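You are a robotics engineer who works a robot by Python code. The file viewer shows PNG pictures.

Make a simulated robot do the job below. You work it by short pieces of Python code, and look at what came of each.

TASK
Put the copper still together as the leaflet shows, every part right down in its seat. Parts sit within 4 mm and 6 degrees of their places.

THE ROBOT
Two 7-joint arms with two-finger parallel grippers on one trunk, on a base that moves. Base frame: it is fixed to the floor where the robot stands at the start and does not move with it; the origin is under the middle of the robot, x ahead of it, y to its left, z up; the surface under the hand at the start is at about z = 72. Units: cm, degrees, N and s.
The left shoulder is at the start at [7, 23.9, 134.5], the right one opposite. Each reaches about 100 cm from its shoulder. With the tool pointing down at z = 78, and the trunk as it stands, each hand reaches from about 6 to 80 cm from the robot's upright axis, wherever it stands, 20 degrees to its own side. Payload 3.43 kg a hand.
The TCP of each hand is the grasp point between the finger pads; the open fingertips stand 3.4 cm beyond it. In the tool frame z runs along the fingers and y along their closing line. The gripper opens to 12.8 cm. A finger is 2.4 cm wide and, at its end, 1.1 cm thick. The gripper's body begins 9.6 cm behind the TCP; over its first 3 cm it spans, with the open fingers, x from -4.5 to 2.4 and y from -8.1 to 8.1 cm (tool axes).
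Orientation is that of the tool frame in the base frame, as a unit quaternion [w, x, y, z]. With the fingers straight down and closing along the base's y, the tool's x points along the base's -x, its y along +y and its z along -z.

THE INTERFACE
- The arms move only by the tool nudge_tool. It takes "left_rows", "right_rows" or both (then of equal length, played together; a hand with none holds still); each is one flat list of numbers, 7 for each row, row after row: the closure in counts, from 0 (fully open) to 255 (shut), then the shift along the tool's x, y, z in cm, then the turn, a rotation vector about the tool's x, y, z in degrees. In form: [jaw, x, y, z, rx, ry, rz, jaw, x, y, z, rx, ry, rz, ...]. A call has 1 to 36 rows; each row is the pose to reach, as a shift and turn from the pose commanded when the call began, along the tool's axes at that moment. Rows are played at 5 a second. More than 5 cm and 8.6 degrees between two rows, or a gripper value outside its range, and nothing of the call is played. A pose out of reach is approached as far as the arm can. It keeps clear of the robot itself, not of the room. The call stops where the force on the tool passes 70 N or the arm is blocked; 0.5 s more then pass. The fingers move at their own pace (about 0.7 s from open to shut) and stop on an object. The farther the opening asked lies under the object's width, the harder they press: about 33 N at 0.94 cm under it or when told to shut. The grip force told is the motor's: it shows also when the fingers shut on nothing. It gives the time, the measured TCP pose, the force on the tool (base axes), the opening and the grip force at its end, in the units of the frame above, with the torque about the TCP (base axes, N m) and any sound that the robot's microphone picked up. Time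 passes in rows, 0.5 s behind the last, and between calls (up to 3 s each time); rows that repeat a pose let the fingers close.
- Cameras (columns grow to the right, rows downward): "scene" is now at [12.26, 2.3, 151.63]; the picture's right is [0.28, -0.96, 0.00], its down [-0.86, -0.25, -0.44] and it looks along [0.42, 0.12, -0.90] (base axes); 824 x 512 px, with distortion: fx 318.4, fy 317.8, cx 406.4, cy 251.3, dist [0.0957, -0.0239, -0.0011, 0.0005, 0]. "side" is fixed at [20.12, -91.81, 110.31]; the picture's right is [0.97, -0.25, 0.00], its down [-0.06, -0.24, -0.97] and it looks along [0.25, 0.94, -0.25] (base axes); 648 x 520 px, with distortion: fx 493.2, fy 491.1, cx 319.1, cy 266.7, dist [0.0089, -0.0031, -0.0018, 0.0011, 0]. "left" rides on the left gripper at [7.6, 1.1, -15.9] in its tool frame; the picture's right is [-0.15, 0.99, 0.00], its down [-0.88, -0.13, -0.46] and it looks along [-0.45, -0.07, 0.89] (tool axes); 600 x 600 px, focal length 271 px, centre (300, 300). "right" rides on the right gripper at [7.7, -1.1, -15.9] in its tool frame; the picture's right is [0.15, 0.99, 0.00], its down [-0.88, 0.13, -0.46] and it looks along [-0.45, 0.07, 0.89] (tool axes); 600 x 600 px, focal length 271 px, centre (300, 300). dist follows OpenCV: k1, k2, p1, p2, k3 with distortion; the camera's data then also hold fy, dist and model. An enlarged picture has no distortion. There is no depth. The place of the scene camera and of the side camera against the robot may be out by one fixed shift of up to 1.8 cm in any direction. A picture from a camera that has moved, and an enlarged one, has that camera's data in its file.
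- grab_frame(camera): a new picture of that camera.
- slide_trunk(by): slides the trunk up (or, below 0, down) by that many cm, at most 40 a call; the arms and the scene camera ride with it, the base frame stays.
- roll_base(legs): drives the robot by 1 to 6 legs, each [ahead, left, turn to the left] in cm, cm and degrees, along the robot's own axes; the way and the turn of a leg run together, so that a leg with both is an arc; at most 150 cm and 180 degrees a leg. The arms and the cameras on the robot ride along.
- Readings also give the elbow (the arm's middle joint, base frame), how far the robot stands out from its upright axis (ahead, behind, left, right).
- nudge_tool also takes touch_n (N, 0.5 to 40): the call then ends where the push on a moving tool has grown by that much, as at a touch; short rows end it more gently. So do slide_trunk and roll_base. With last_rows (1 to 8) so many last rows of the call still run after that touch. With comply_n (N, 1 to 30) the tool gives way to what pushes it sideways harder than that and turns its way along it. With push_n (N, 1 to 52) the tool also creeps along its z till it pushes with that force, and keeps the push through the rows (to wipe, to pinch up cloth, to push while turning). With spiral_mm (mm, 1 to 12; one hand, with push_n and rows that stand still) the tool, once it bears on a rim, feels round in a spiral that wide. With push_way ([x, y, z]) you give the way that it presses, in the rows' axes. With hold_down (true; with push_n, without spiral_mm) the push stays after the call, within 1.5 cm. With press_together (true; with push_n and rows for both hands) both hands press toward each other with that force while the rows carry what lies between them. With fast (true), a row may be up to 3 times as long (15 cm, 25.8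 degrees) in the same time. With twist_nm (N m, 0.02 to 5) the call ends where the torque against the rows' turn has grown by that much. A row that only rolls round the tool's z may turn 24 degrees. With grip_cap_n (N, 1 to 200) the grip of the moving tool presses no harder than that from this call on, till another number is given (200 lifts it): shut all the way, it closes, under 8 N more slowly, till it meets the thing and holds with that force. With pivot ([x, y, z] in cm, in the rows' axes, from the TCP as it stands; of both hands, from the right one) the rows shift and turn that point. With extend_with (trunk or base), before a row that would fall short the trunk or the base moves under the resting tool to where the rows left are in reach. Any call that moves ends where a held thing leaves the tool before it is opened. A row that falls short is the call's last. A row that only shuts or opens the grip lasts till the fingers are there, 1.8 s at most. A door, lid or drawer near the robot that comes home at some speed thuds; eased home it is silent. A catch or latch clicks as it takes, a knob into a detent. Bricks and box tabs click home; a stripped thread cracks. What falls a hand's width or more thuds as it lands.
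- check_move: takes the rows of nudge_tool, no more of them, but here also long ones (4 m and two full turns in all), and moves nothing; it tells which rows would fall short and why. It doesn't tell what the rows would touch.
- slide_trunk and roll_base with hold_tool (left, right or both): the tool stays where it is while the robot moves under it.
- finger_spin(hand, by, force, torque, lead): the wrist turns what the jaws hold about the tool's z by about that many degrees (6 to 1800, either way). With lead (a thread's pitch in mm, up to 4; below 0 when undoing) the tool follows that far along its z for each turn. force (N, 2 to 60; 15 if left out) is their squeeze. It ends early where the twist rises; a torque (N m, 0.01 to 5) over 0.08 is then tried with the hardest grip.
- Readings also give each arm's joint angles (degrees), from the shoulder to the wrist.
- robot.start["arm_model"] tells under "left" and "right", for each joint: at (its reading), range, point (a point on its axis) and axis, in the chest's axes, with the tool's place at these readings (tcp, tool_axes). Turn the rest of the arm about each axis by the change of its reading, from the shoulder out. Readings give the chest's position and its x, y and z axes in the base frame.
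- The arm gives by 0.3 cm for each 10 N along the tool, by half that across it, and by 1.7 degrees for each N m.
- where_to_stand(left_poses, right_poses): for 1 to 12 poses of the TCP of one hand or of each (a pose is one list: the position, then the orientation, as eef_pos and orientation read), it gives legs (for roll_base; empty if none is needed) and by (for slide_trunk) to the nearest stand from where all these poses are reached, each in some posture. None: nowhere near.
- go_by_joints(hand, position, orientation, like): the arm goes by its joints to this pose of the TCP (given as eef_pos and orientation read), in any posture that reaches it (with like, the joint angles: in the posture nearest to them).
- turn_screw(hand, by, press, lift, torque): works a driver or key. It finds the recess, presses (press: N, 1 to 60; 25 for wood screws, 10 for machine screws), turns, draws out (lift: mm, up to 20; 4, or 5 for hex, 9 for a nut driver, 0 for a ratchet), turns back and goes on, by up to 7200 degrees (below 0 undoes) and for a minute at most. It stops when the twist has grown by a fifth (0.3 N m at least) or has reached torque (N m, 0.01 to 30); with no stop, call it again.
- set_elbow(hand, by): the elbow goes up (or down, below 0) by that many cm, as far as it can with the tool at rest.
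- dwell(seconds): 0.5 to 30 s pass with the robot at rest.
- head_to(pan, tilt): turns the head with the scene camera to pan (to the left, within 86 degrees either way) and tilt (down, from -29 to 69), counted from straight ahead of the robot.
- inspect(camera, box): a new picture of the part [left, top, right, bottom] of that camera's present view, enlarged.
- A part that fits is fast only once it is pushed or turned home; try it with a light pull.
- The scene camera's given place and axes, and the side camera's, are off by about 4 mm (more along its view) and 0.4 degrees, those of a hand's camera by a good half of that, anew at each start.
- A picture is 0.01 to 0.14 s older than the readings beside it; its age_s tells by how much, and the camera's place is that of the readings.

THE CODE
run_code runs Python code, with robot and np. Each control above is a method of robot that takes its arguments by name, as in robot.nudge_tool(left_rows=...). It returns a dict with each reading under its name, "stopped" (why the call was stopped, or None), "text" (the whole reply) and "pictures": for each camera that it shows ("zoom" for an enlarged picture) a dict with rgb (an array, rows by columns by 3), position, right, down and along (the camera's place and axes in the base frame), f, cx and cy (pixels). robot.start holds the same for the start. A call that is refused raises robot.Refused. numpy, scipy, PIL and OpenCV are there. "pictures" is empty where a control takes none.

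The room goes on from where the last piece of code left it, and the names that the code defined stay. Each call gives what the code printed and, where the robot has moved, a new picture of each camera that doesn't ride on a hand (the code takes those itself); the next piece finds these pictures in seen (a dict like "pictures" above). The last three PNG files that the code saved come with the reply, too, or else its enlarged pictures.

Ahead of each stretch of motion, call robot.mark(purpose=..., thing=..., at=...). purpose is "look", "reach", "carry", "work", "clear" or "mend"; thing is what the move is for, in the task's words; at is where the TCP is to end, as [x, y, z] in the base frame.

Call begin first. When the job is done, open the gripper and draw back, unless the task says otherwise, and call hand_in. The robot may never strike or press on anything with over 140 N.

Request:
begin()

```text
The code runs in /workdir/runs/start0.
time: 0.0
left_eef_pos: [37.83, 46.05, 100.83]
left_orientation: [-0.001, 0.0, 1.0, -0.001]
left_contact_force: [0.2, 0.2, 0.1]
left_moment: [-0.01, 0.01, 0.01]
left_gripper_width: 12.81
left_finger_force: 0.0
left_joint angles: [2.7, 80.2, -13.7, 130.6, 75.3, -88.1, 42.3]
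left_elbow: [10.46, 66.04, 126.62]
right_eef_pos: [51.45, 8.47, 107.88]
right_orientation: [-0.001, 0.0, 1.0, -0.001]
right_contact_force: [0.5, -0.3, 0.6]
right_moment: [0.0, -0.01, 0.03]
right_gripper_width: 12.82
right_finger_force: 0.1
right_joint angles: [80.8, 6.2, -83.4, 99.9, -98.3, 97.0, -87.3]
right_elbow: [49.35, -25.14, 128.0]
trunk travel left (down, up): [-82.5, 11.5]
robot x, y, heading: [-0.06, 0.3, 0.2]
stands out: [58.5, 29.9, 74.4, 31.4]
chest position: [0.44, 0.26, 134.43]
chest axes: [[1.0, 0.0, -0.0033], [0.0, 1.0, -0.0021], [0.0033, 0.0021, 1.0]]
head pan, tilt: [16.3, 63.9]
at 0 s; pictures: scene, side
```

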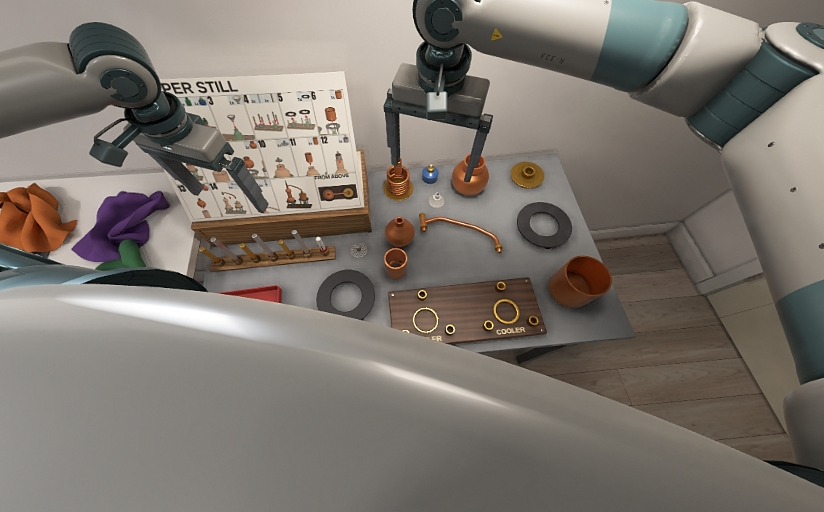

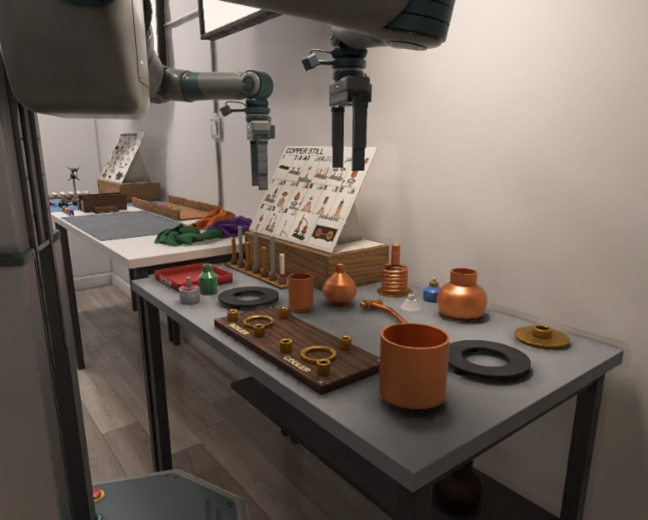

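```python
from PIL import Image
import os, json
def save(p,name,scale=1):
    im=Image.fromarray(np.asarray(p['rgb']).astype(np.uint8))
    if scale!=1: im=im.resize((int(im.width*scale),int(im.height*scale)),Image.LANCZOS)
    im.save(name)
print(robot.start.keys())
r=robot.inspect(camera='scene',box=[150,60,380,230]); print(r['text']); save(r['pictures']['zoom'],'z1.png')
L0=robot.grab_frame(camera='left')['pictures']['left']; save(L0,'l.png')
R0=robot.grab_frame(camera='right')['pictures']['right']; save(R0,'r.png')
print({k:v for k,v in L0.items() if k!='rgb'})
print(robot.start['arm_model'])
```

```text
dict_keys(['stopped', 'text', 'time', 'left_eef_pos', 'left_orientation', 'left_contact_force', 'left_moment', 'left_gripper_width', 'left_finger_force', 'left_joint angles', 'left_elbow', 'right_eef_pos', 'right_orientation', 'right_contact_force', 'right_moment', 'right_gripper_width', 'right_finger_force', 'right_joint angles', 'right_elbow', 'trunk travel left (down, up)', 'robot x, y, heading', 'stands out', 'chest position', 'chest axes', 'head pan, tilt', 'pictures', 'arm_model'])
3.09 times; it has an f, cx and cy of its own
{'position': array([ 30.36,  47.11, 116.61]), 'right': array([ 1.466e-01,  9.892e-01, -6.000e-04]), 'down': array([ 0.8811, -0.1303,  0.4546]), 'along': array([ 0.4496, -0.067 , -0.8907]), 'f': 271.1, 'cx': 300.0, 'cy': 300.0, 'age_s': 0.031}
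{'left': {'at': [2.69, 80.19, -13.73, 130.57, 75.31, -88.11, 42.26], 'range': [[-66.0, 170.0], [-23.0, 147.0], [-147.0, 147.0], [2.0, 144.0], [-164.0, 164.0], [-115.0, 115.0], [-172.0, 172.0]], 'point': [[6.56, 16.04, 0.09], [6.56, 23.66, 0.11], [6.67, 36.33, -2.05], [10.13, 65.76, -7.69], [20.21, 60.88, -8.84], [37.16, 45.51, -9.55], [37.18, 45.53, -15.05]], 'axis': [[0.0, -1.0, -0.0021], [0.9987, -0.0001, 0.0502], [-0.0085, -0.9857, 0.168], [-0.1891, -0.1634, -0.9683], [-0.7404, 0.6715, 0.0312], [-0.6719, -0.7406, -0.0057], [-0.0051, -0.0031, 1.0]], 'slides': [False, False, False, False, False, False, False], 'tcp': [37.28, 45.59, -33.15], 'tool_axes': [[-1.0, -0.0007, -0.0051], [-0.0007, 1.0, 0.0031], [0.0051, 0.0031, -1.0]]}, 'right': {'at': [80.76, 6.17, -83.39, 99.89, -98.28, 96.98, -87.33], 'range': [[-66.0, 170.0], [-23.0, 147.0], [-147.0, 147.0], [2.0, 144.0], [-164.0, 164.0], [-115.0, 115.0], [-172.0, 172.0]], 'point': [[6.56, -16.62, 0.02], [6.56, -24.23, 0.01], [19.18, -25.61, -2.01], [49.02, -25.6, -6.38], [51.74, -14.71, -5.49], [50.67, 7.97, -2.64], [50.7, 7.99, -8.14]], 'axis': [[0.0, -1.0, -0.0021], [-0.1574, 0.0021, -0.9875], [0.9818, -0.1071, -0.1567], [0.1441, -0.1165, 0.9827], [-0.047, 0.9911, 0.1244], [-0.9989, -0.0467, -0.0056], [0.0055, 0.0032, -1.0]], 'slides': [False, False, False, False, False, False, False], 'tcp': [50.8, 8.05, -26.24], 'tool_axes': [[-1.0, -0.0001, -0.0055], [-0.0001, 1.0, 0.0032], [0.0055, 0.0032, -1.0]]}}
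at 0 s; pictures: z1.png, l.png, r.png
```

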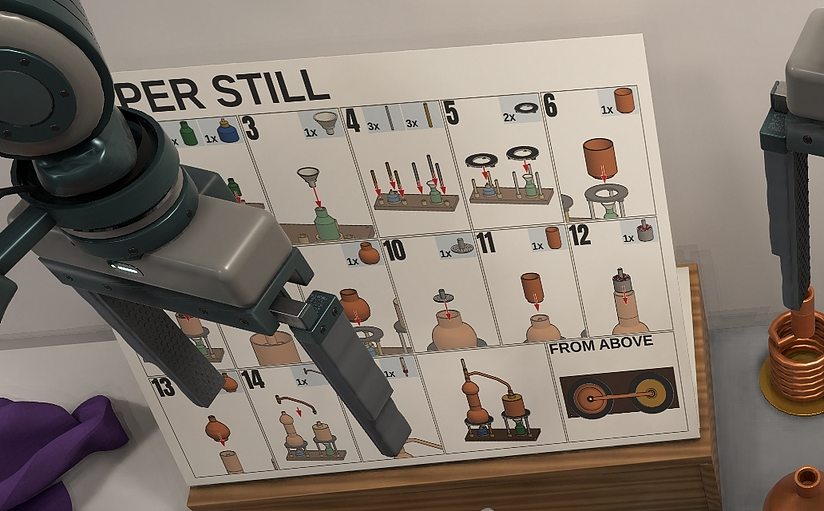

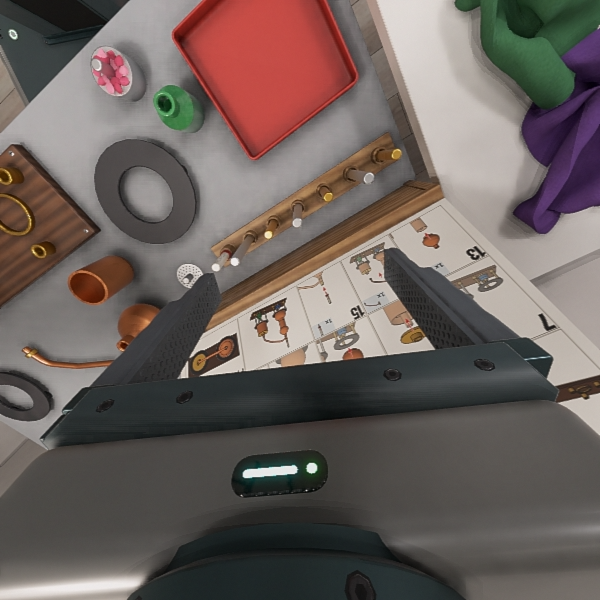

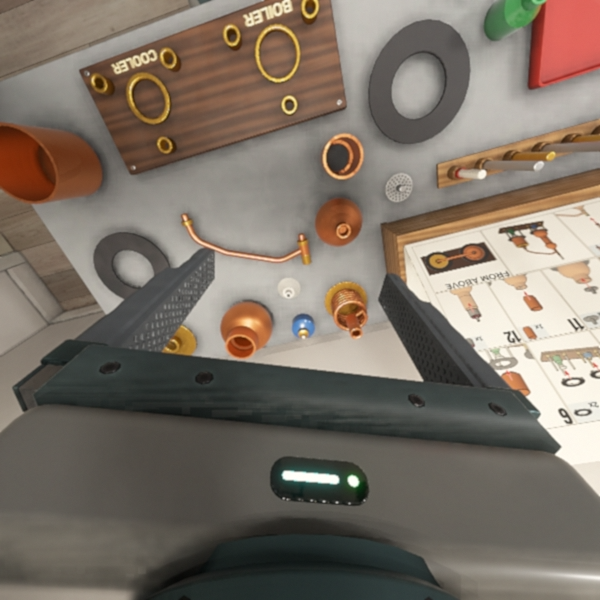

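```python
def zoom(cam,box,name):
    r=robot.inspect(camera=cam,box=box); p=r['pictures']['zoom']; save(p,name); return p
zoom('side',[245,140,385,255],'z1.png')
zoom('scene',[230,85,360,165],'z2.png')
zoom('scene',[230,135,360,215],'z3.png')
```

```text
at 0 s; pictures: z1.png, z2.png, z3.png
```

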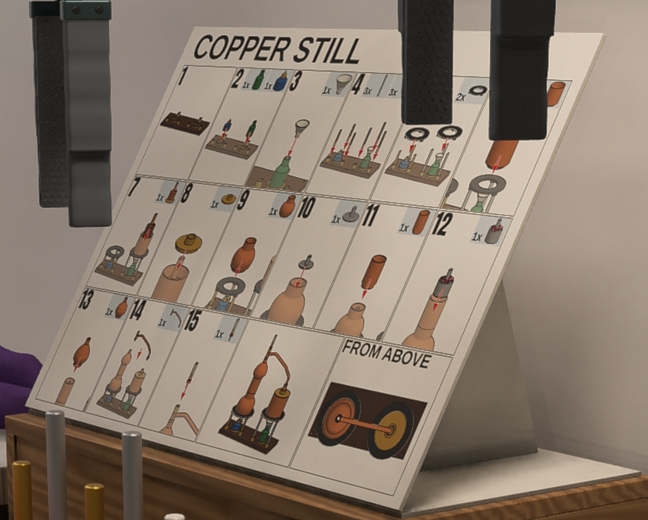

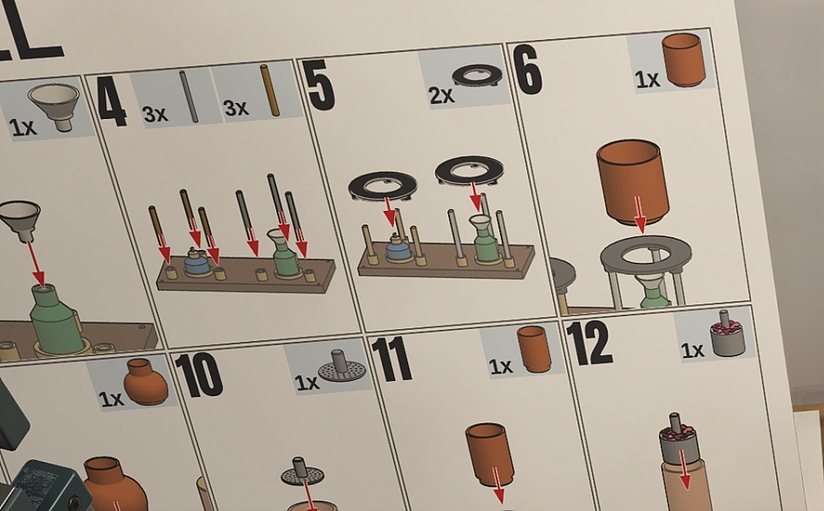

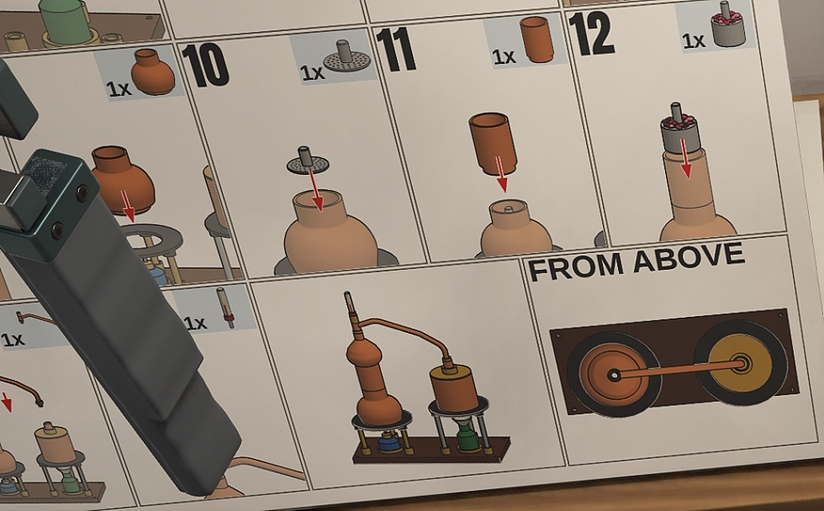

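```python
zoom('side',[255,150,335,205],'z1.png')
zoom('side',[250,185,330,245],'z2.png')
zoom('scene',[170,85,290,160],'z3.png')
```

```text
at 0 s; pictures: z1.png, z2.png, z3.png
```

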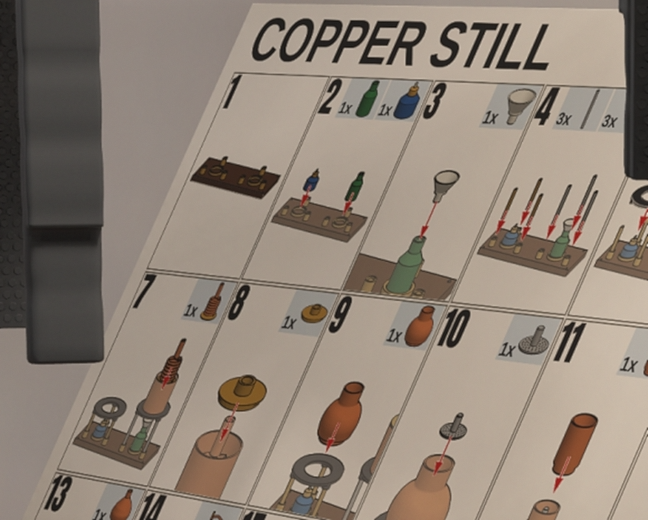

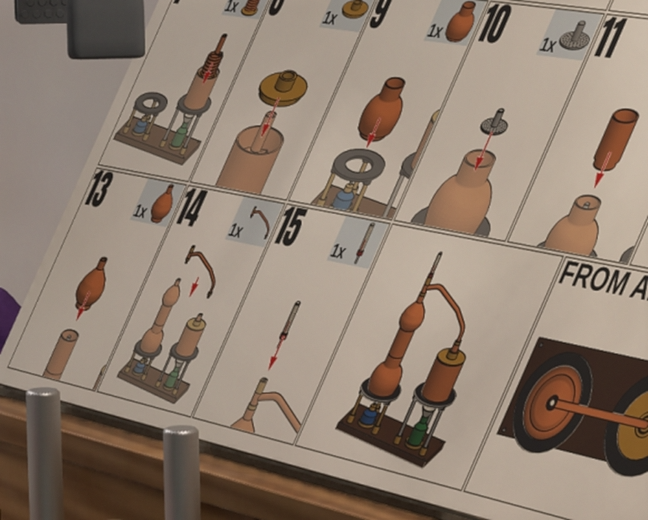

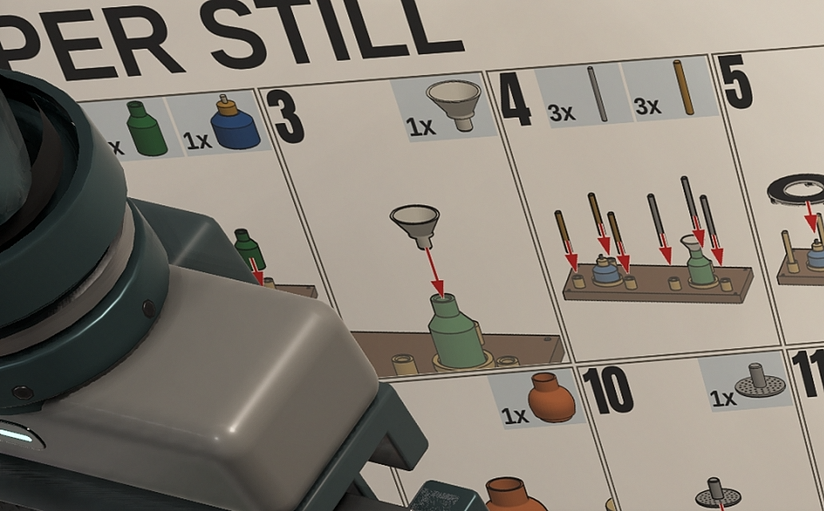

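```python
SA=zoom('scene',[370,150,510,290],'z1.png')
SB=zoom('scene',[380,255,560,355],'z2.png')
SC=zoom('scene',[195,215,385,325],'z3.png')
```

```text
at 0 s; pictures: z1.png, z2.png, z3.png
```

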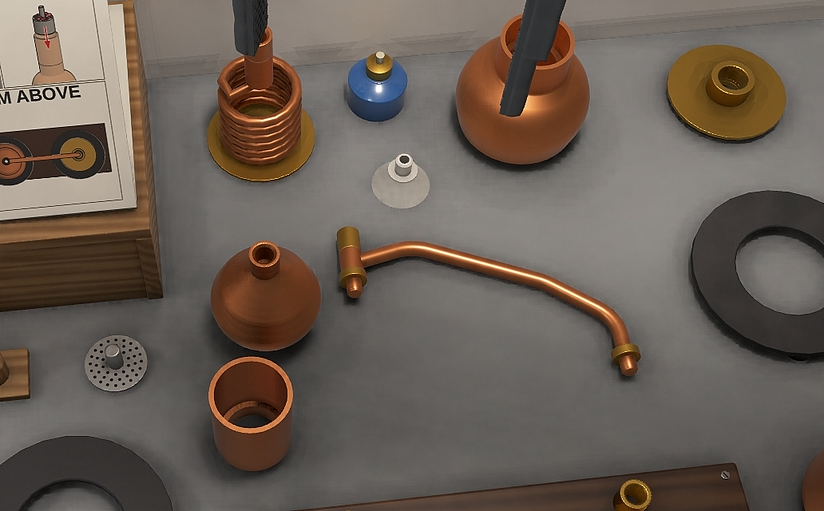

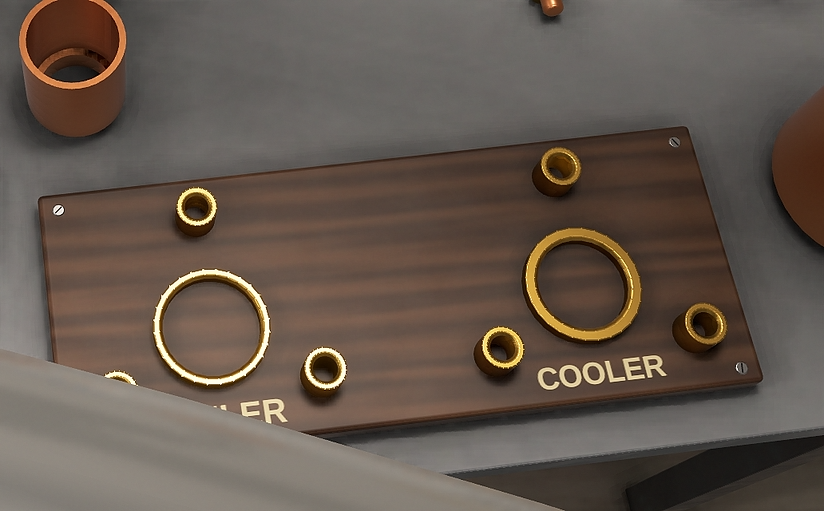

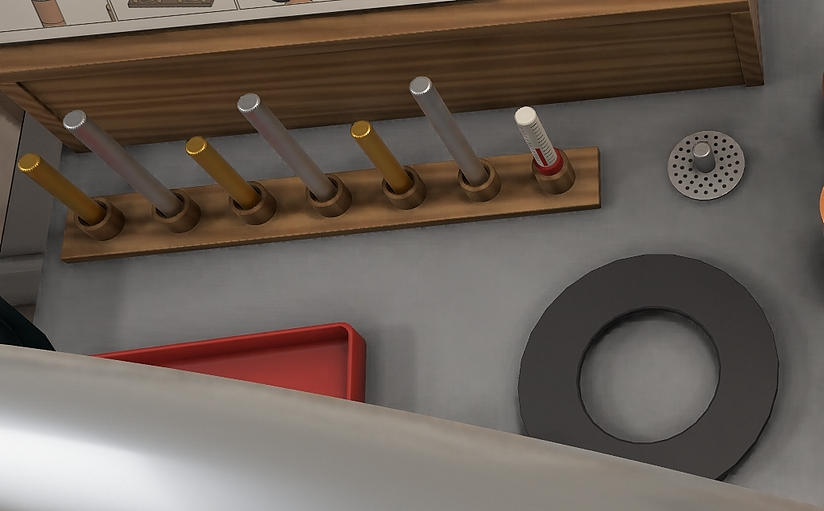

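```python
DA=zoom('side',[170,215,300,320],'z1.png')
DB=zoom('side',[280,235,410,340],'z2.png')
DC=zoom('side',[380,240,580,400],'z3.png')
```

```text
at 0 s; pictures: z1.png, z2.png, z3.png
```

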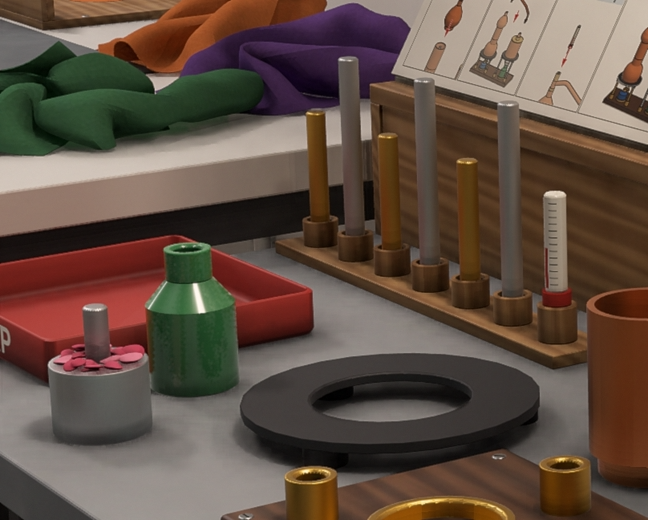

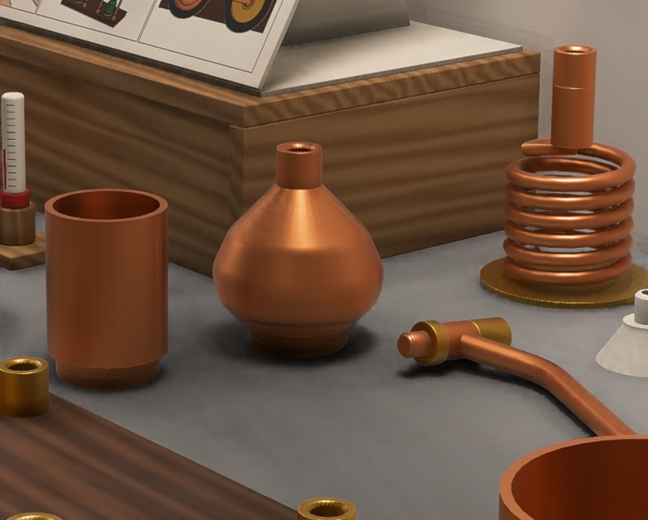

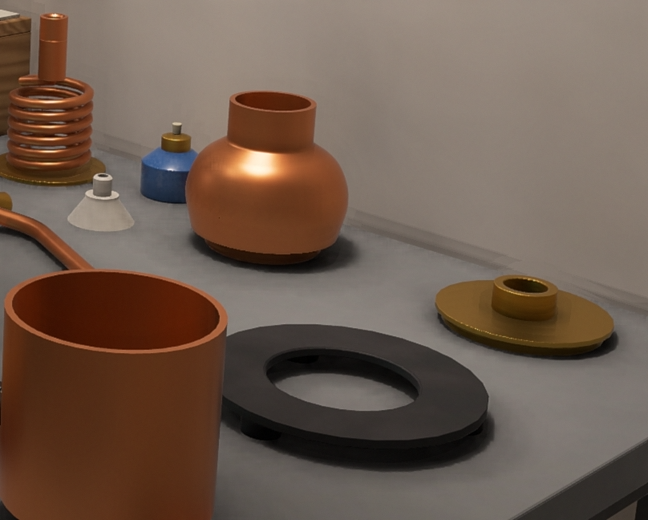

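```python
RA=zoom('right',[70,0,360,200],'z1.png')
RB=zoom('right',[160,170,390,380],'z2.png')
LA=zoom('left',[70,20,290,260],'z3.png')
for p in (RA,SA,DA): print({k:v for k,v in p.items() if k!='rgb'},p['rgb'].shape)
print({k:v for k,v in robot.start['pictures']['scene'].items() if k!='rgb'})
```

```text
{'position': array([ 43.87,   7.37, 123.83]), 'right': array([-1.476e-01,  9.890e-01, -8.000e-04]), 'down': array([0.8812, 0.1319, 0.4539]), 'along': array([ 0.4491,  0.0663, -0.8911]), 'f': 560.9, 'cx': 475.9, 'cy': 620.7, 'age_s': 0.039} (600, 600, 3)
{'position': array([ 12.26,   2.3 , 151.63]), 'right': array([ 0.2806, -0.9598,  0.0011]), 'down': array([-0.8637, -0.253 , -0.4358]), 'along': array([ 0.4186,  0.1213, -0.9   ]), 'f': 1169.7, 'cx': 290.4, 'cy': 368.6, 'age_s': 0.023} (511, 824, 3)
{'position': array([ 20.12, -91.81, 110.31]), 'right': array([ 0.9673, -0.2535,  0.    ]), 'down': array([-0.0627, -0.2392, -0.9689]), 'along': array([ 0.2456,  0.9373, -0.2473]), 'f': 2429.4, 'cx': 738.4, 'cy': 255.5, 'age_s': 0.026} (520, 648, 3)
{'position': array([ 12.26,   2.3 , 151.63]), 'right': array([ 0.2806, -0.9598,  0.0011]), 'down': array([-0.8637, -0.253 , -0.4358]), 'along': array([ 0.4186,  0.1213, -0.9   ]), 'f': 318.4, 'cx': 406.4, 'cy': 251.3, 'fy': 317.8, 'dist': array([ 0.0957, -0.0239, -0.0011,  0.0005,  0.    ]), 'model': 'radial', 'age_s': 0.023}
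at 0 s; pictures: z1.png, z2.png, z3.png
```

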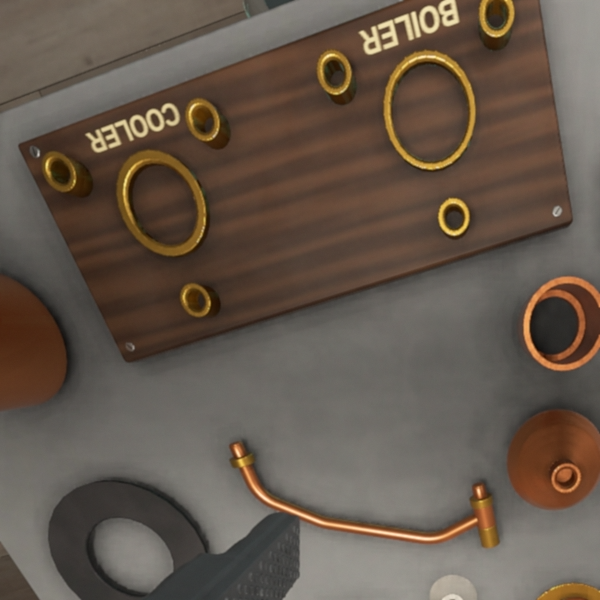

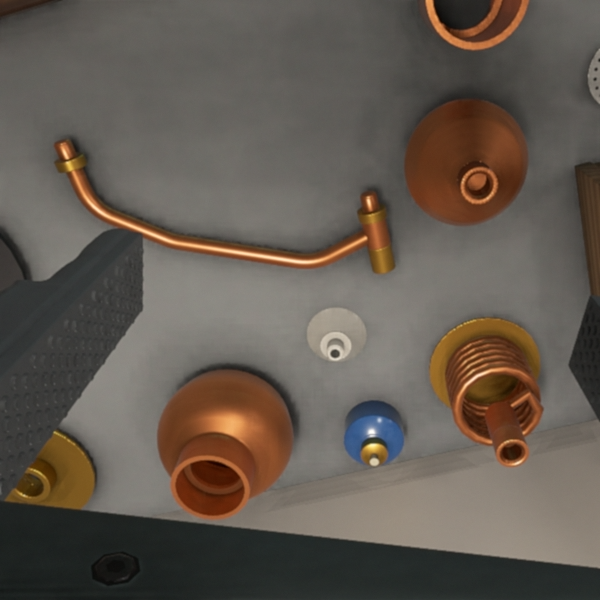

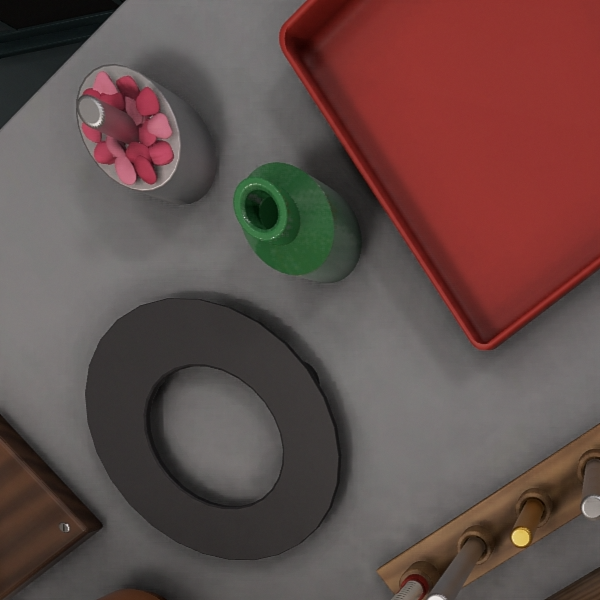

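```python
import cv2
from scipy.spatial.transform import Rotation as Rot
from scipy.optimize import least_squares
from PIL import ImageDraw
CORR={}  # camera name -> (dpos, rotvec) correction in base frame (fixed cams)
def cam(p):
    R=np.array([p['right'],p['down'],p['along']],float)
    U,_,V=np.linalg.svd(R); R=U@V
    return np.array(p['position'],float),R
def Kd(p):
    K=np.array([[p['f'],0,p['cx']],[0,p.get('fy',p['f']),p['cy']],[0,0,1]],float)
    return K,np.array(p.get('dist',np.zeros(5)),float)
def proj(p,X):
    c,R=cam(p); X=np.atleast_2d(np.array(X,float)); Y=(X-c)@R.T
    K,d=Kd(p)
    uv,_=cv2.projectPoints(Y.reshape(-1,1,3),np.zeros(3),np.zeros(3),K,d)
    uv=uv.reshape(-1,2)
    return uv[0] if len(uv)==1 else uv
def ray(p,uv):
    c,R=cam(p); K,d=Kd(p)
    n=cv2.undistortPoints(np.array(uv,float).reshape(1,1,2),K,d).ravel()
    v=R.T@np.array([n[0],n[1],1.]); return c,v/np.linalg.norm(v)
def onz(p,uv,z):
    c,v=ray(p,uv); return c+v*(z-c[2])/v[2]
def tri(obs):
    A=np.zeros((3,3)); b=np.zeros(3); rs=[ray(p,uv) for p,uv in obs]
    for c,v in rs:
        M=np.eye(3)-np.outer(v,v); A+=M; b+=M@c
    X=np.linalg.solve(A,b)
    return X,[round(float(np.linalg.norm(np.cross(X-c,v))),2) for c,v in rs]
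np.set_printoptions(precision=2,suppress=True,linewidth=160)
pts={
'sock_b_far':[(SB,(196,206)),(RA,(454,218)),(DB,(22,364))],
'sock_b_r':[(SB,(325,368)),(RA,(334,72))],
'sock_c_far':[(SB,(561,165)),(RA,(196,300))],
'sock_c_l':[(SB,(502,347)),(RA,(203,119))],
'sock_c_r':[(SB,(705,323)),(RA,(60,171))],
'onion':[(SA,(264,254)),(RB,(479,185)),(DB,(299,147))],
'column':[(SA,(251,392)),(DB,(106,204)),(RA,(566,323))],
'funnel':[(SA,(404,160)),(RB,(335,353)),(DC,(102,177))],
'burner':[(SA,(380,55)),(RB,(374,461)),(DC,(177,124))],
'boiler':[(SA,(537,39)),(RB,(211,486)),(DC,(273,101))],
'coil':[(RB,(512,452)),(DB,(575,49))],
'lid':[(SA,(733,76)),(RB,(30,485)),(DC,(525,285))],
'bottle':[(LA,(260,209)),(DA,(187,248))],
'basket':[(LA,(93,110)),(DA,(95,307))],
'thermo':[(SC,(525,116)),(DA,(555,194))],
'rod1':[(SC,(420,85)),(DA,(508,103))],
'rod2':[(SC,(361,129)),(DA,(467,160)),(LA,(521,537))],
'rod3':[(SC,(248,102)),(DA,(424,80)),(LA,(592,507))],
'rod4':[(SC,(196,145)),(DA,(387,134))],
'rod5':[(SC,(74,119)),(DA,(348,59))],
'rod6':[(SC,(29,162)),(DA,(316,111))],
}
for k,o in pts.items(): print(k,*tri(o))
```

```text
sock_b_far [37.3   5.05 76.22] [0.43, 0.48, 0.51]
sock_b_r [30.64 -3.27 77.1 ] [0.32, 0.32]
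sock_c_far [ 44.53 -12.73  77.36] [0.21, 0.21]
sock_c_l [ 34.16 -11.51  77.21] [0.29, 0.29]
sock_c_r [ 38.26 -21.1   77.22] [0.24, 0.24]
onion [52.69 15.56 82.05] [0.37, 0.52, 0.6]
column [42.83 13.52 80.65] [0.38, 0.58, 0.62]
funnel [67.99  8.75 75.46] [0.37, 0.44, 0.53]
burner [75.92 12.93 77.63] [0.35, 0.44, 0.58]
boiler [76.62  1.07 82.41] [0.38, 0.5, 0.57]
coil [69.06 20.75 84.8 ] [0.52, 0.52]
lid [ 84.58 -15.45  74.69] [0.38, 0.34, 0.46]
bottle [22.94 32.96 79.79] [0.48, 0.48]
basket [18.26 26.7  78.69] [0.47, 0.47]
thermo [42.55 33.91 81.1 ] [0.34, 0.34]
rod1 [40.83 38.04 85.41] [0.29, 0.29]
rod2 [38.7  41.85 81.59] [0.14, 0.62, 0.6]
rod3 [36.95 45.92 85.58] [0.18, 0.59, 0.59]
rod4 [35.54 50.28 81.58] [0.27, 0.27]
rod5 [33.83 54.48 85.46] [0.26, 0.26]
rod6 [32.08 58.47 81.61] [0.3, 0.3]
at 0 s; pictures: none, as the robot has not moved
```

```python
def q2R(q): return Rot.from_quat([q[1],q[2],q[3],q[0]]).as_matrix()
def R2q(R):
    q=Rot.from_matrix(R).as_quat(); return [q[3],q[0],q[1],q[2]]
ST=robot.start
FULL={'scene':ST['pictures']['scene'],'side':ST['pictures']['side'],'left':L0,'right':R0}
def tips(st,h,w=None):
    p=np.array(st[h+'_eef_pos']);R=q2R(st[h+'_orientation']); w=st[h+'_gripper_width'] if w is None else w
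    return np.array([p+R@np.array([x,s*(w/2+t),3.4]) for s in(-1,1) for t in (0,1.1) for x in(-1.2,1.2)])
def draw(p,X,name,col=(0,255,0),lab=True,lines=None):
    im=Image.fromarray(np.asarray(p['rgb']).astype(np.uint8)); d=ImageDraw.Draw(im)
    if X is not None and len(X):
      for i,(u,v) in enumerate(np.atleast_2d(proj(p,X))):
        d.line([u-3,v,u+3,v],fill=col); d.line([u,v-3,u,v+3],fill=col)
        if lab: d.text((u+4,v+2),str(i),fill=col)
    for L in (lines or []):
        d.line([tuple(x) for x in proj(p,L)],fill=col)
    im.save(name)
F1=zoom('side',[290,105,398,192],'z1.png'); draw(F1,tips(ST,'right'),'z1.png')
F2=zoom('side',[210,125,318,212],'z2.png'); draw(F2,tips(ST,'left'),'z2.png')
F3=zoom('scene',[370,120,507,205],'z3.png'); draw(F3,tips(ST,'right'),'z3.png')
```

```text
at 0 s; pictures: z1.png, z2.png, z3.png
```

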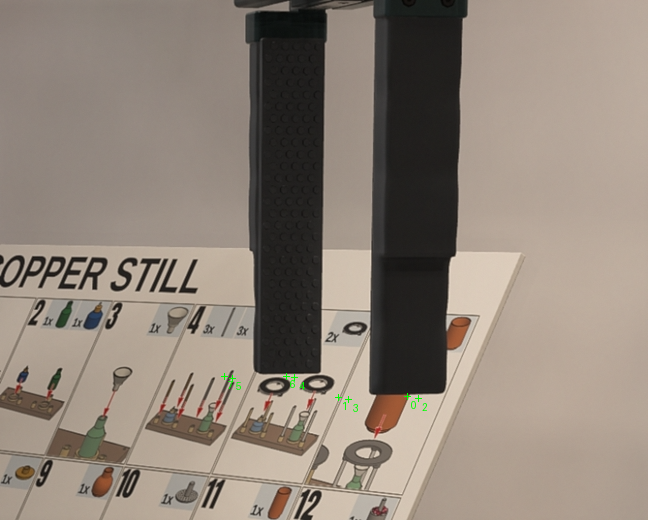

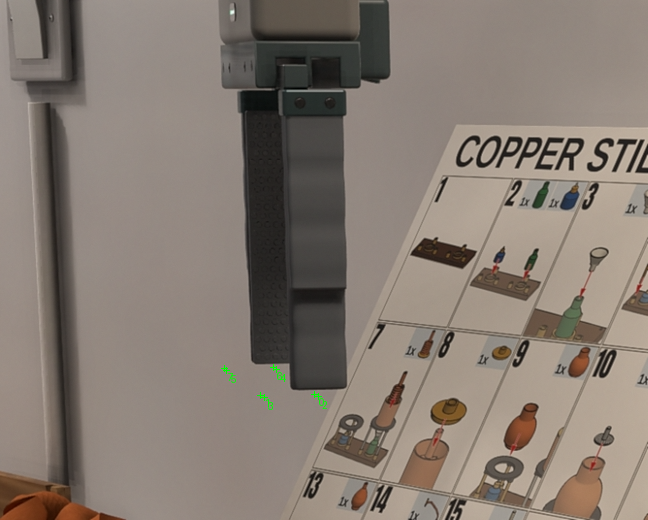

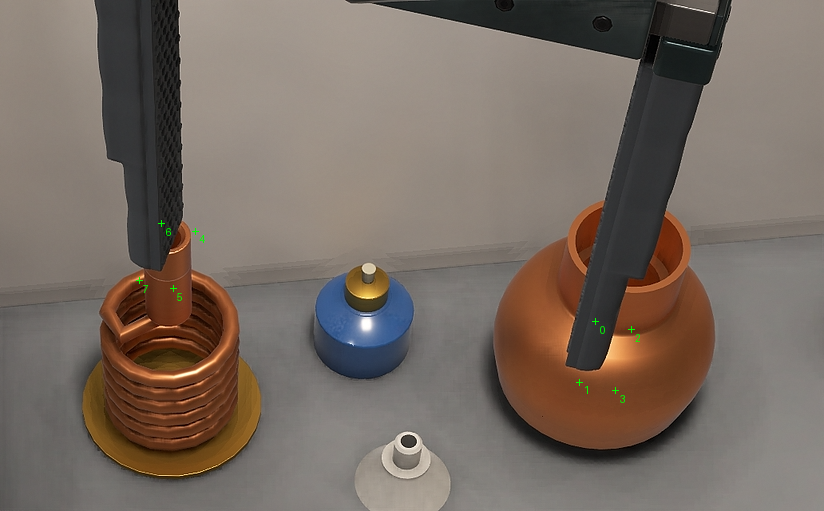

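```python
F4=zoom('scene',[160,140,297,225],'z1.png'); draw(F4,tips(ST,'left'),'z1.png')
F5=zoom('right',[160,200,440,480],'z2.png'); draw(F5,tips(ST,'right'),'z2.png')
F6=zoom('left',[160,200,440,480],'z3.png'); draw(F6,tips(ST,'left'),'z3.png')
```

```text
at 0 s; pictures: z1.png, z2.png, z3.png
```

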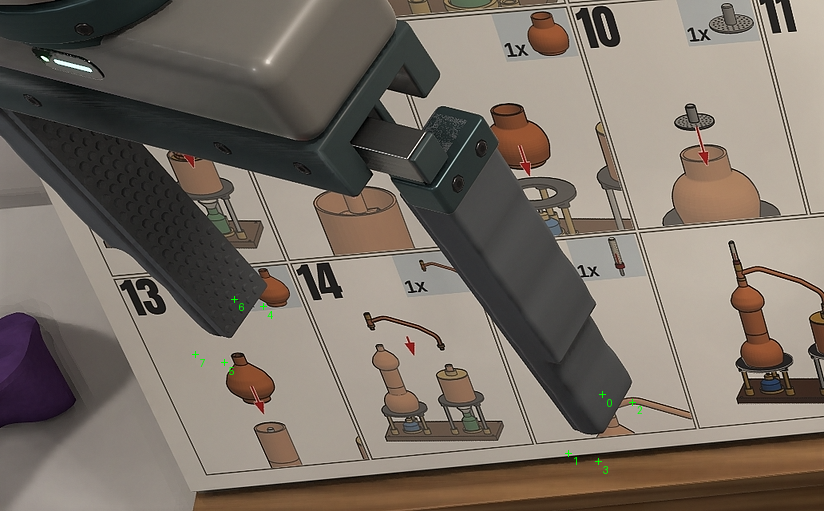

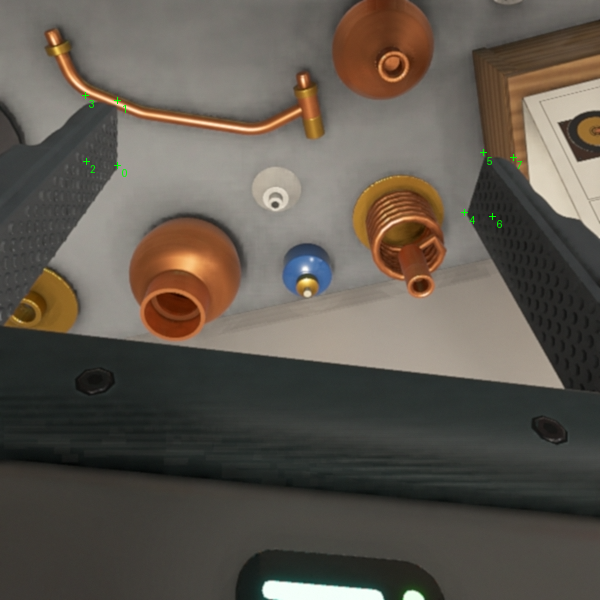

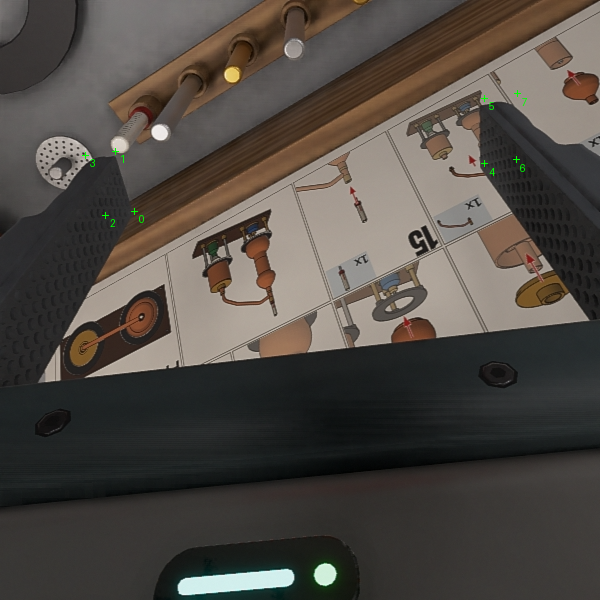

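```python
def tile(ps,name,X=None,cols=2,gain=1.0):
    ims=[]
    for i,p in enumerate(ps):
        a=np.clip((np.asarray(p['rgb'])/255.)**(1/gain)*255,0,255).astype(np.uint8)
        im=Image.fromarray(a); d=ImageDraw.Draw(im)
        if X is not None:
            for j,(u,v) in enumerate(np.atleast_2d(proj(p,X[i]))):
                d.line([u-3,v,u+3,v],fill=(0,255,0)); d.line([u,v-3,u,v+3],fill=(0,255,0)); d.text((u+4,v+2),str(j),fill=(0,255,0))
        ims.append(im)
    w=max(i.width for i in ims); h=max(i.height for i in ims)
    o=Image.new('RGB',(w*cols,h*((len(ims)+cols-1)//cols)))
    for i,im in enumerate(ims): o.paste(im,((i%cols)*w,(i//cols)*h))
    o.save(name)
def zm(camn,box): return robot.inspect(camera=camn,box=[int(round(b)) for b in box])['pictures']['zoom']
G1=zm('right',[160,220,260,320]);G2=zm('right',[345,235,445,335])
G3=zm('left',[160,235,260,335]);G4=zm('left',[345,220,445,320])
tile([G1,G2],'z1.png',[tips(ST,'right')]*2,gain=1.6)
tile([G3,G4],'z2.png',[tips(ST,'left')]*2,gain=1.6)
```

```text
at 0 s; pictures: z1.png, z2.png
```

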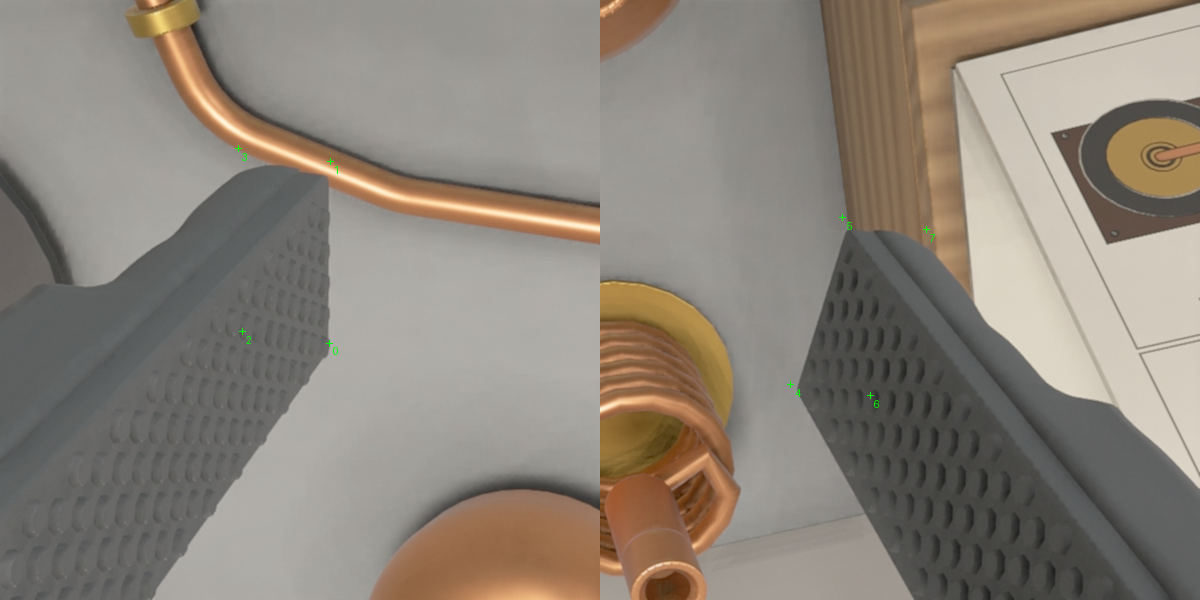

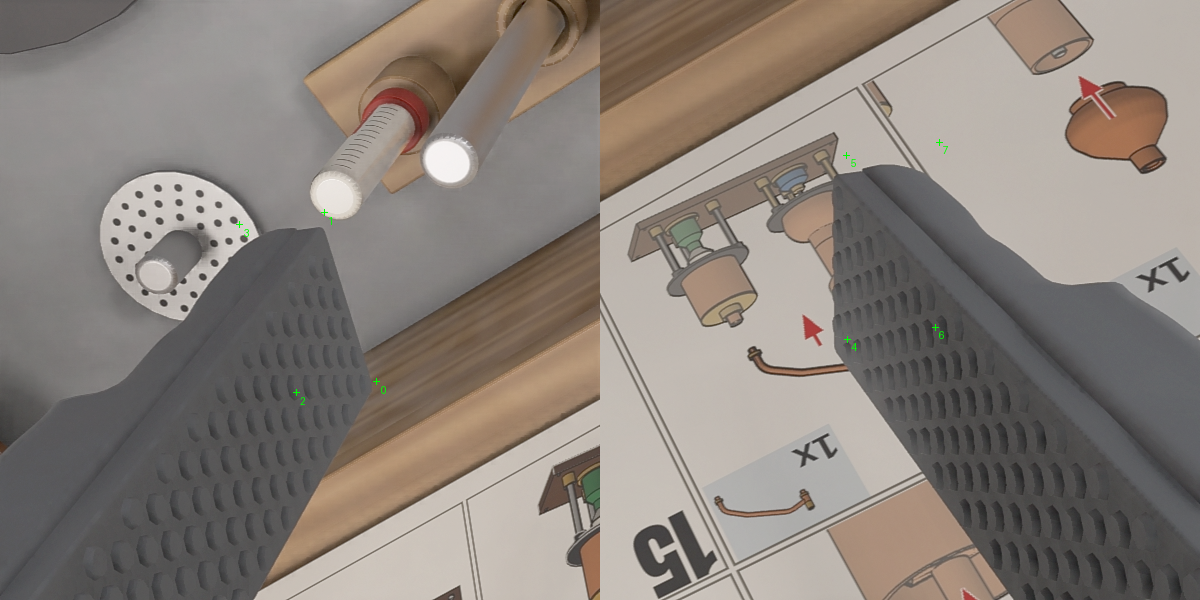

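```python
CAMS=['scene','side','left','right']
CP={c:np.zeros(6) for c in CAMS}
def tag(p,c): p['cam']=c; return p
for p in (SA,SB,SC,F3,F4,FULL['scene']): tag(p,'scene')
for p in (DA,DB,DC,F1,F2,FULL['side']): tag(p,'side')
for p in (RA,RB,F5,G1,G2,R0): tag(p,'right')
for p in (LA,F6,G3,G4,L0): tag(p,'left')
def cam0(p):
    if '_R' not in p:
        R=np.array([p['right'],p['down'],p['along']],float)
        U,_,V=np.linalg.svd(R); p['_R']=U@V
    return np.array(p['position'],float),p['_R']
def cam(p):
    c,R=cam0(p); k=CP[p['cam']]
    return c+R.T@k[:3], Rot.from_rotvec(np.radians(k[3:])).as_matrix()@R
def zm(camn,box): return tag(robot.inspect(camera=camn,box=[int(round(b)) for b in box])['pictures']['zoom'],camn)
def grab(camn): return tag(robot.grab_frame(camera=camn)['pictures'][camn],camn)
def T(st,h,v): return np.array(st[h+'_eef_pos'])+q2R(st[h+'_orientation'])@np.array(v,float)
KN=[] # known points: (pic,uv,X,sigma_px)
a=1.14;zt=3.38
KN+=[(G1,(328,176),T(ST,'right',(a,-6.41,zt)),2.5),(G1,(329,349),T(ST,'right',(-a,-6.41,zt)),2.5),(G2,(252,229),T(ST,'right',(a,6.41,zt)),2.5),(G2,(197,389),T(ST,'right',(-a,6.41,zt)),2.5)]
KN+=[(G3,(323,228),T(ST,'left',(a,-6.41,zt)),2.5),(G3,(370,388),T(ST,'left',(-a,-6.41,zt)),2.5),(G4,(234,174),T(ST,'left',(a,6.41,zt)),2.5),(G4,(233,342),T(ST,'left',(-a,6.41,zt)),2.5)]
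KN+=[(F1,(407.5,393.3),T(ST,'right',(0,-6.96,3.4)),1.5),(F1,(287.5,372.5),T(ST,'right',(0,6.96,3.4)),1.5),(F2,(318.5,387),T(ST,'left',(0,-6.96,3.4)),1.5)]
KN+=[(F3,(566,366),T(ST,'right',(a,-6.41,zt)),2.5),(F3,(166,269),T(ST,'right',(a,6.41,zt)),2.5),(F4,(231,339),T(ST,'left',(a,6.41,zt)),2.5),(F4,(267,289),T(ST,'left',(-a,6.41,zt)),2.5)]
pts['thermo'].append((G3,(335,194))); pts['rod1'].append((G3,(449,161)))
pts['sieve']=[(SC,(701,150)),(G3,(155,273)),(SA,(112,350))]
pts['coil'].append((G2,(69,585)))
pts['screw_fl']=[(SB,(58,210)),(RA,(557,211)),(DA,(497,457)),(LA,(64,527))]
pts['screw_fr']=[(SB,(674,142)),(RA,(130,346))]
pts['screw_nr']=[(SB,(741,368)),(RA,(35,152))]
pts['sock_b_far'].append((DA,(565,463)))
pts['sock_b_l']=[(RA,(497,14)),(DA,(311,473))]
def pj(p,X):
    c,R=cam(p); Y=R@(X-c)
    if 'dist' in p: return proj(p,X)
    return np.array([p['f']*Y[0]/Y[2]+p['cx'],p['f']*Y[1]/Y[2]+p['cy']])
def BA(verbose=True,cams=None):
    cams=cams or CAMS
    names=list(pts); X0=np.array([tri(pts[n])[0] for n in names])
    def f(x):
        for i,c in enumerate(cams): CP[c]=x[6*i:6*i+6]
        X=x[6*len(cams):].reshape(-1,3); r=[]
        for n,P in zip(names,X):
            for p,uv in pts[n]: r+=list((pj(p,P)-uv)/1.0)
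        for p,uv,P,s in KN: r+=list((pj(p,P)-uv)/s)
        for c in cams:
            s=(0.25,0.25) if c in('left','right') else (1.2,0.45)
            r+=list(CP[c][:3]/s[0])+list(CP[c][3:]/s[1])
        return np.array(r)
    s=least_squares(f,np.r_[np.concatenate([CP[c] for c in cams]),X0.ravel()],loss='soft_l1'); f(s.x)
    X=s.x[6*len(cams):].reshape(-1,3)
    for c in CAMS: print(c,CP[c])
    if verbose:
        for n,P in zip(names,X): print(n,P,[round(float(np.linalg.norm(pj(p,P)-uv)),1) for p,uv in pts[n]])
        print([np.round(pj(p,P)-uv,1).tolist() for p,uv,P,s in KN])
    return dict(zip(names,X))
W=BA()
```

```text
scene [ 0.44  0.63 -0.71  0.05  0.08  0.23]
side [-0.52 -0.15 -0.47  0.26  0.29 -0.01]
left [ 0.19 -0.15 -0.24  0.13  0.21  0.12]
right [-0.09 -0.09  0.05 -0.03 -0.15 -0.23]
sock_b_far [36.7   4.87 75.89] [1.6, 1.2, 0.6, 0.6]
sock_b_r [30.22 -3.74 75.7 ] [0.3, 0.3]
sock_c_far [ 44.52 -13.5   75.78] [0.4, 0.5]
sock_c_l [ 33.84 -12.21  75.76] [0.0, 0.0]
sock_c_r [ 38.06 -22.06  75.75] [0.3, 0.4]
onion [52.14 15.43 81.84] [0.9, 0.6, 0.2]
column [42.26 13.41 80.29] [1.4, 0.3, 1.6]
funnel [67.39  8.61 75.36] [0.4, 0.9, 0.4]
burner [75.27 12.78 77.59] [0.7, 0.6, 0.1]
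boiler [76.    0.94 82.41] [0.7, 2.0, 0.5]
coil [68.39 20.86 84.6 ] [1.4, 1.5, 1.5]
lid [ 83.98 -15.55  74.66] [0.5, 0.8, 0.2]
bottle [22.15 32.78 79.38] [0.3, 0.5]
basket [17.43 26.38 78.31] [0.2, 0.3]
thermo [41.54 33.55 80.9 ] [0.5, 0.8, 0.2]
rod1 [39.82 37.71 85.2 ] [0.3, 0.2, 0.1]
rod2 [38.03 41.8  81.24] [0.4, 0.2, 0.4]
rod3 [36.28 45.93 85.22] [0.7, 0.7, 0.6]
rod4 [34.47 50.03 81.29] [0.4, 0.4]
rod5 [32.76 54.29 85.15] [0.4, 0.5]
rod6 [30.96 58.32 81.26] [0.3, 0.3]
sieve [45.17 25.31 74.37] [0.2, 0.1, 0.8]
screw_fl [34.91 12.16 73.83] [0.1, 1.1, 0.6, 0.5]
screw_fr [ 48.56 -19.77  73.81] [0.0, 0.0]
screw_nr [ 36.94 -24.82  73.67] [0.1, 0.1]
sock_b_l [26.12  6.16 75.95] [0.4, 0.3]
[[2.2, 0.4], [0.4, 0.3], [-7.3, -0.5], [-1.7, -1.6], [-0.7, -0.8], [2.0, -2.6], [-1.2, -0.1], [1.0, 3.9], [0.4, -2.1], [0.1, -3.0], [-1.3, 0.5], [0.0, -1.7], [-1.2, 1.6], [-0.8, 0.4], [-0.5, -1.9]]
at 0 s; pictures: none, as the robot has not moved
```

```python
def fullmeta(camn):
    if camn in('left','right') or camn=='scene': return grab(camn)
    return FULL['side']
def zat(camn,X,half,meta=None):
    m=meta or fullmeta(camn); X=np.array(X,float)
    uv=proj(m,X); c,R=cam(m); Y=R@(X-c)
    H,Wd=m['rgb'].shape[:2]
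    hp=half*m['f']/Y[2]*np.linalg.norm(Y)/Y[2]
    hp=max(hp,H/12); hw=hp*Wd/H
    u=np.clip(uv[0],hw,Wd-hw); v=np.clip(uv[1],hp,H-hp)
    return zm(camn,[max(0,u-hw),max(0,v-hp),min(Wd,u+hw),min(H,v+hp)])
def projN(p,X):
    c,R=cam(p); Y=(X-c)@R.T
    x=Y[:,0]/Y[:,2]; y=Y[:,1]/Y[:,2]
    if 'dist' in p:
        k1,k2,p1,p2,k3=p['dist']; r2=x*x+y*y; s=1+k1*r2+k2*r2*r2
        x,y=x*s+2*p1*x*y+p2*(r2+2*x*x),y*s+p1*(r2+2*y*y)+2*p2*x*y
    return np.c_[p['f']*x+p['cx'],p.get('fy',p['f'])*y+p['cy']]
def rect(p,O,eu,ev,ur,vr,ppc=40,gain=1.3,labu=0,labv=0,grid=True,title=''):
    # image right=eu, up=ev
    O,eu,ev=[np.array(a,float) for a in (O,eu,ev)]
    us=np.arange(ur[0],ur[1],1/ppc); vs=np.arange(vr[1],vr[0],-1/ppc)
    U,V=np.meshgrid(us,vs); X=O+U.reshape(-1,1)*eu+V.reshape(-1,1)*ev
    uv=projN(p,X).astype(np.float32)
    a=cv2.remap(np.asarray(p['rgb']).astype(np.uint8),uv[:,0].reshape(U.shape),uv[:,1].reshape(U.shape),cv2.INTER_CUBIC)
    a=((a/255.)**(1/gain)*255).astype(np.uint8)
    im=Image.fromarray(a); d=ImageDraw.Draw(im,'RGBA')
    if grid:
        for g in range(int(np.ceil(ur[0]+labu)),int(np.floor(ur[1]+labu))+1):
            x=(g-labu-ur[0])*ppc; d.line([x,0,x,im.height],fill=(0,255,255,110 if abs(g-labu)<1e-6 else 45)); d.text((x+2,0),str(g),fill=(255,255,0,255))
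        for g in range(int(np.ceil(vr[0]+labv)),int(np.floor(vr[1]+labv))+1):
            y=(vr[1]-(g-labv))*ppc; d.line([0,y,im.width,y],fill=(0,255,255,110 if abs(g-labv)<1e-6 else 45)); d.text((0,y-11),str(g),fill=(255,255,0,255))
    d.text((20,14),title,fill=(255,255,255,255))
    return im
def prof(p,xy,r,z0,z1,ppc=40,**k):
    c,_=cam(p); v=np.array([xy[0]-c[0],xy[1]-c[1],0]); v/=np.linalg.norm(v)
    return rect(p,[xy[0],xy[1],0],[v[1],-v[0],0],[0,0,1],(-r,r),(z0,z1),ppc,**k)
def top(p,X,r,ppc=40,**k):
    # up=+x, right=-y ; labels relative to X
    return rect(p,X,[0,-1,0],[1,0,0],(-r,r),(-r,r),ppc,**k)
def hcat(ims,name):
    o=Image.new('RGB',(sum(i.width+4 for i in ims),max(i.height for i in ims))); x=0
    for i in ims: o.paste(i,(x,0)); x+=i.width+4
    o.save(name)
SP={}
def sp(n,xy,r,z1,z0=70.5,ppc=45):
    SP[n]=zat('side',[xy[0],xy[1],(z0+z1)/2],max(r,(z1-z0)/2)); return prof(SP[n],xy,r,z0,z1,ppc,title=n)
hcat([sp('bottle',W['bottle'],3,81),sp('basket',W['basket'],3,81),sp('burner',W['burner'],3,81),sp('funnel',W['funnel'],3,81)],'z1.png')
hcat([sp('column',W['column'],3.5,84),sp('onion',W['onion'],4.5,84),sp('boiler',W['boiler'],6,84)],'z2.png')
hcat([sp('coil',W['coil'],5,86),sp('lid',W['lid'],6,86),sp('thermo',W['thermo'],3,86)],'z3.png')
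```

```text
at 0 s; pictures: z1.png, z2.png, z3.png
```

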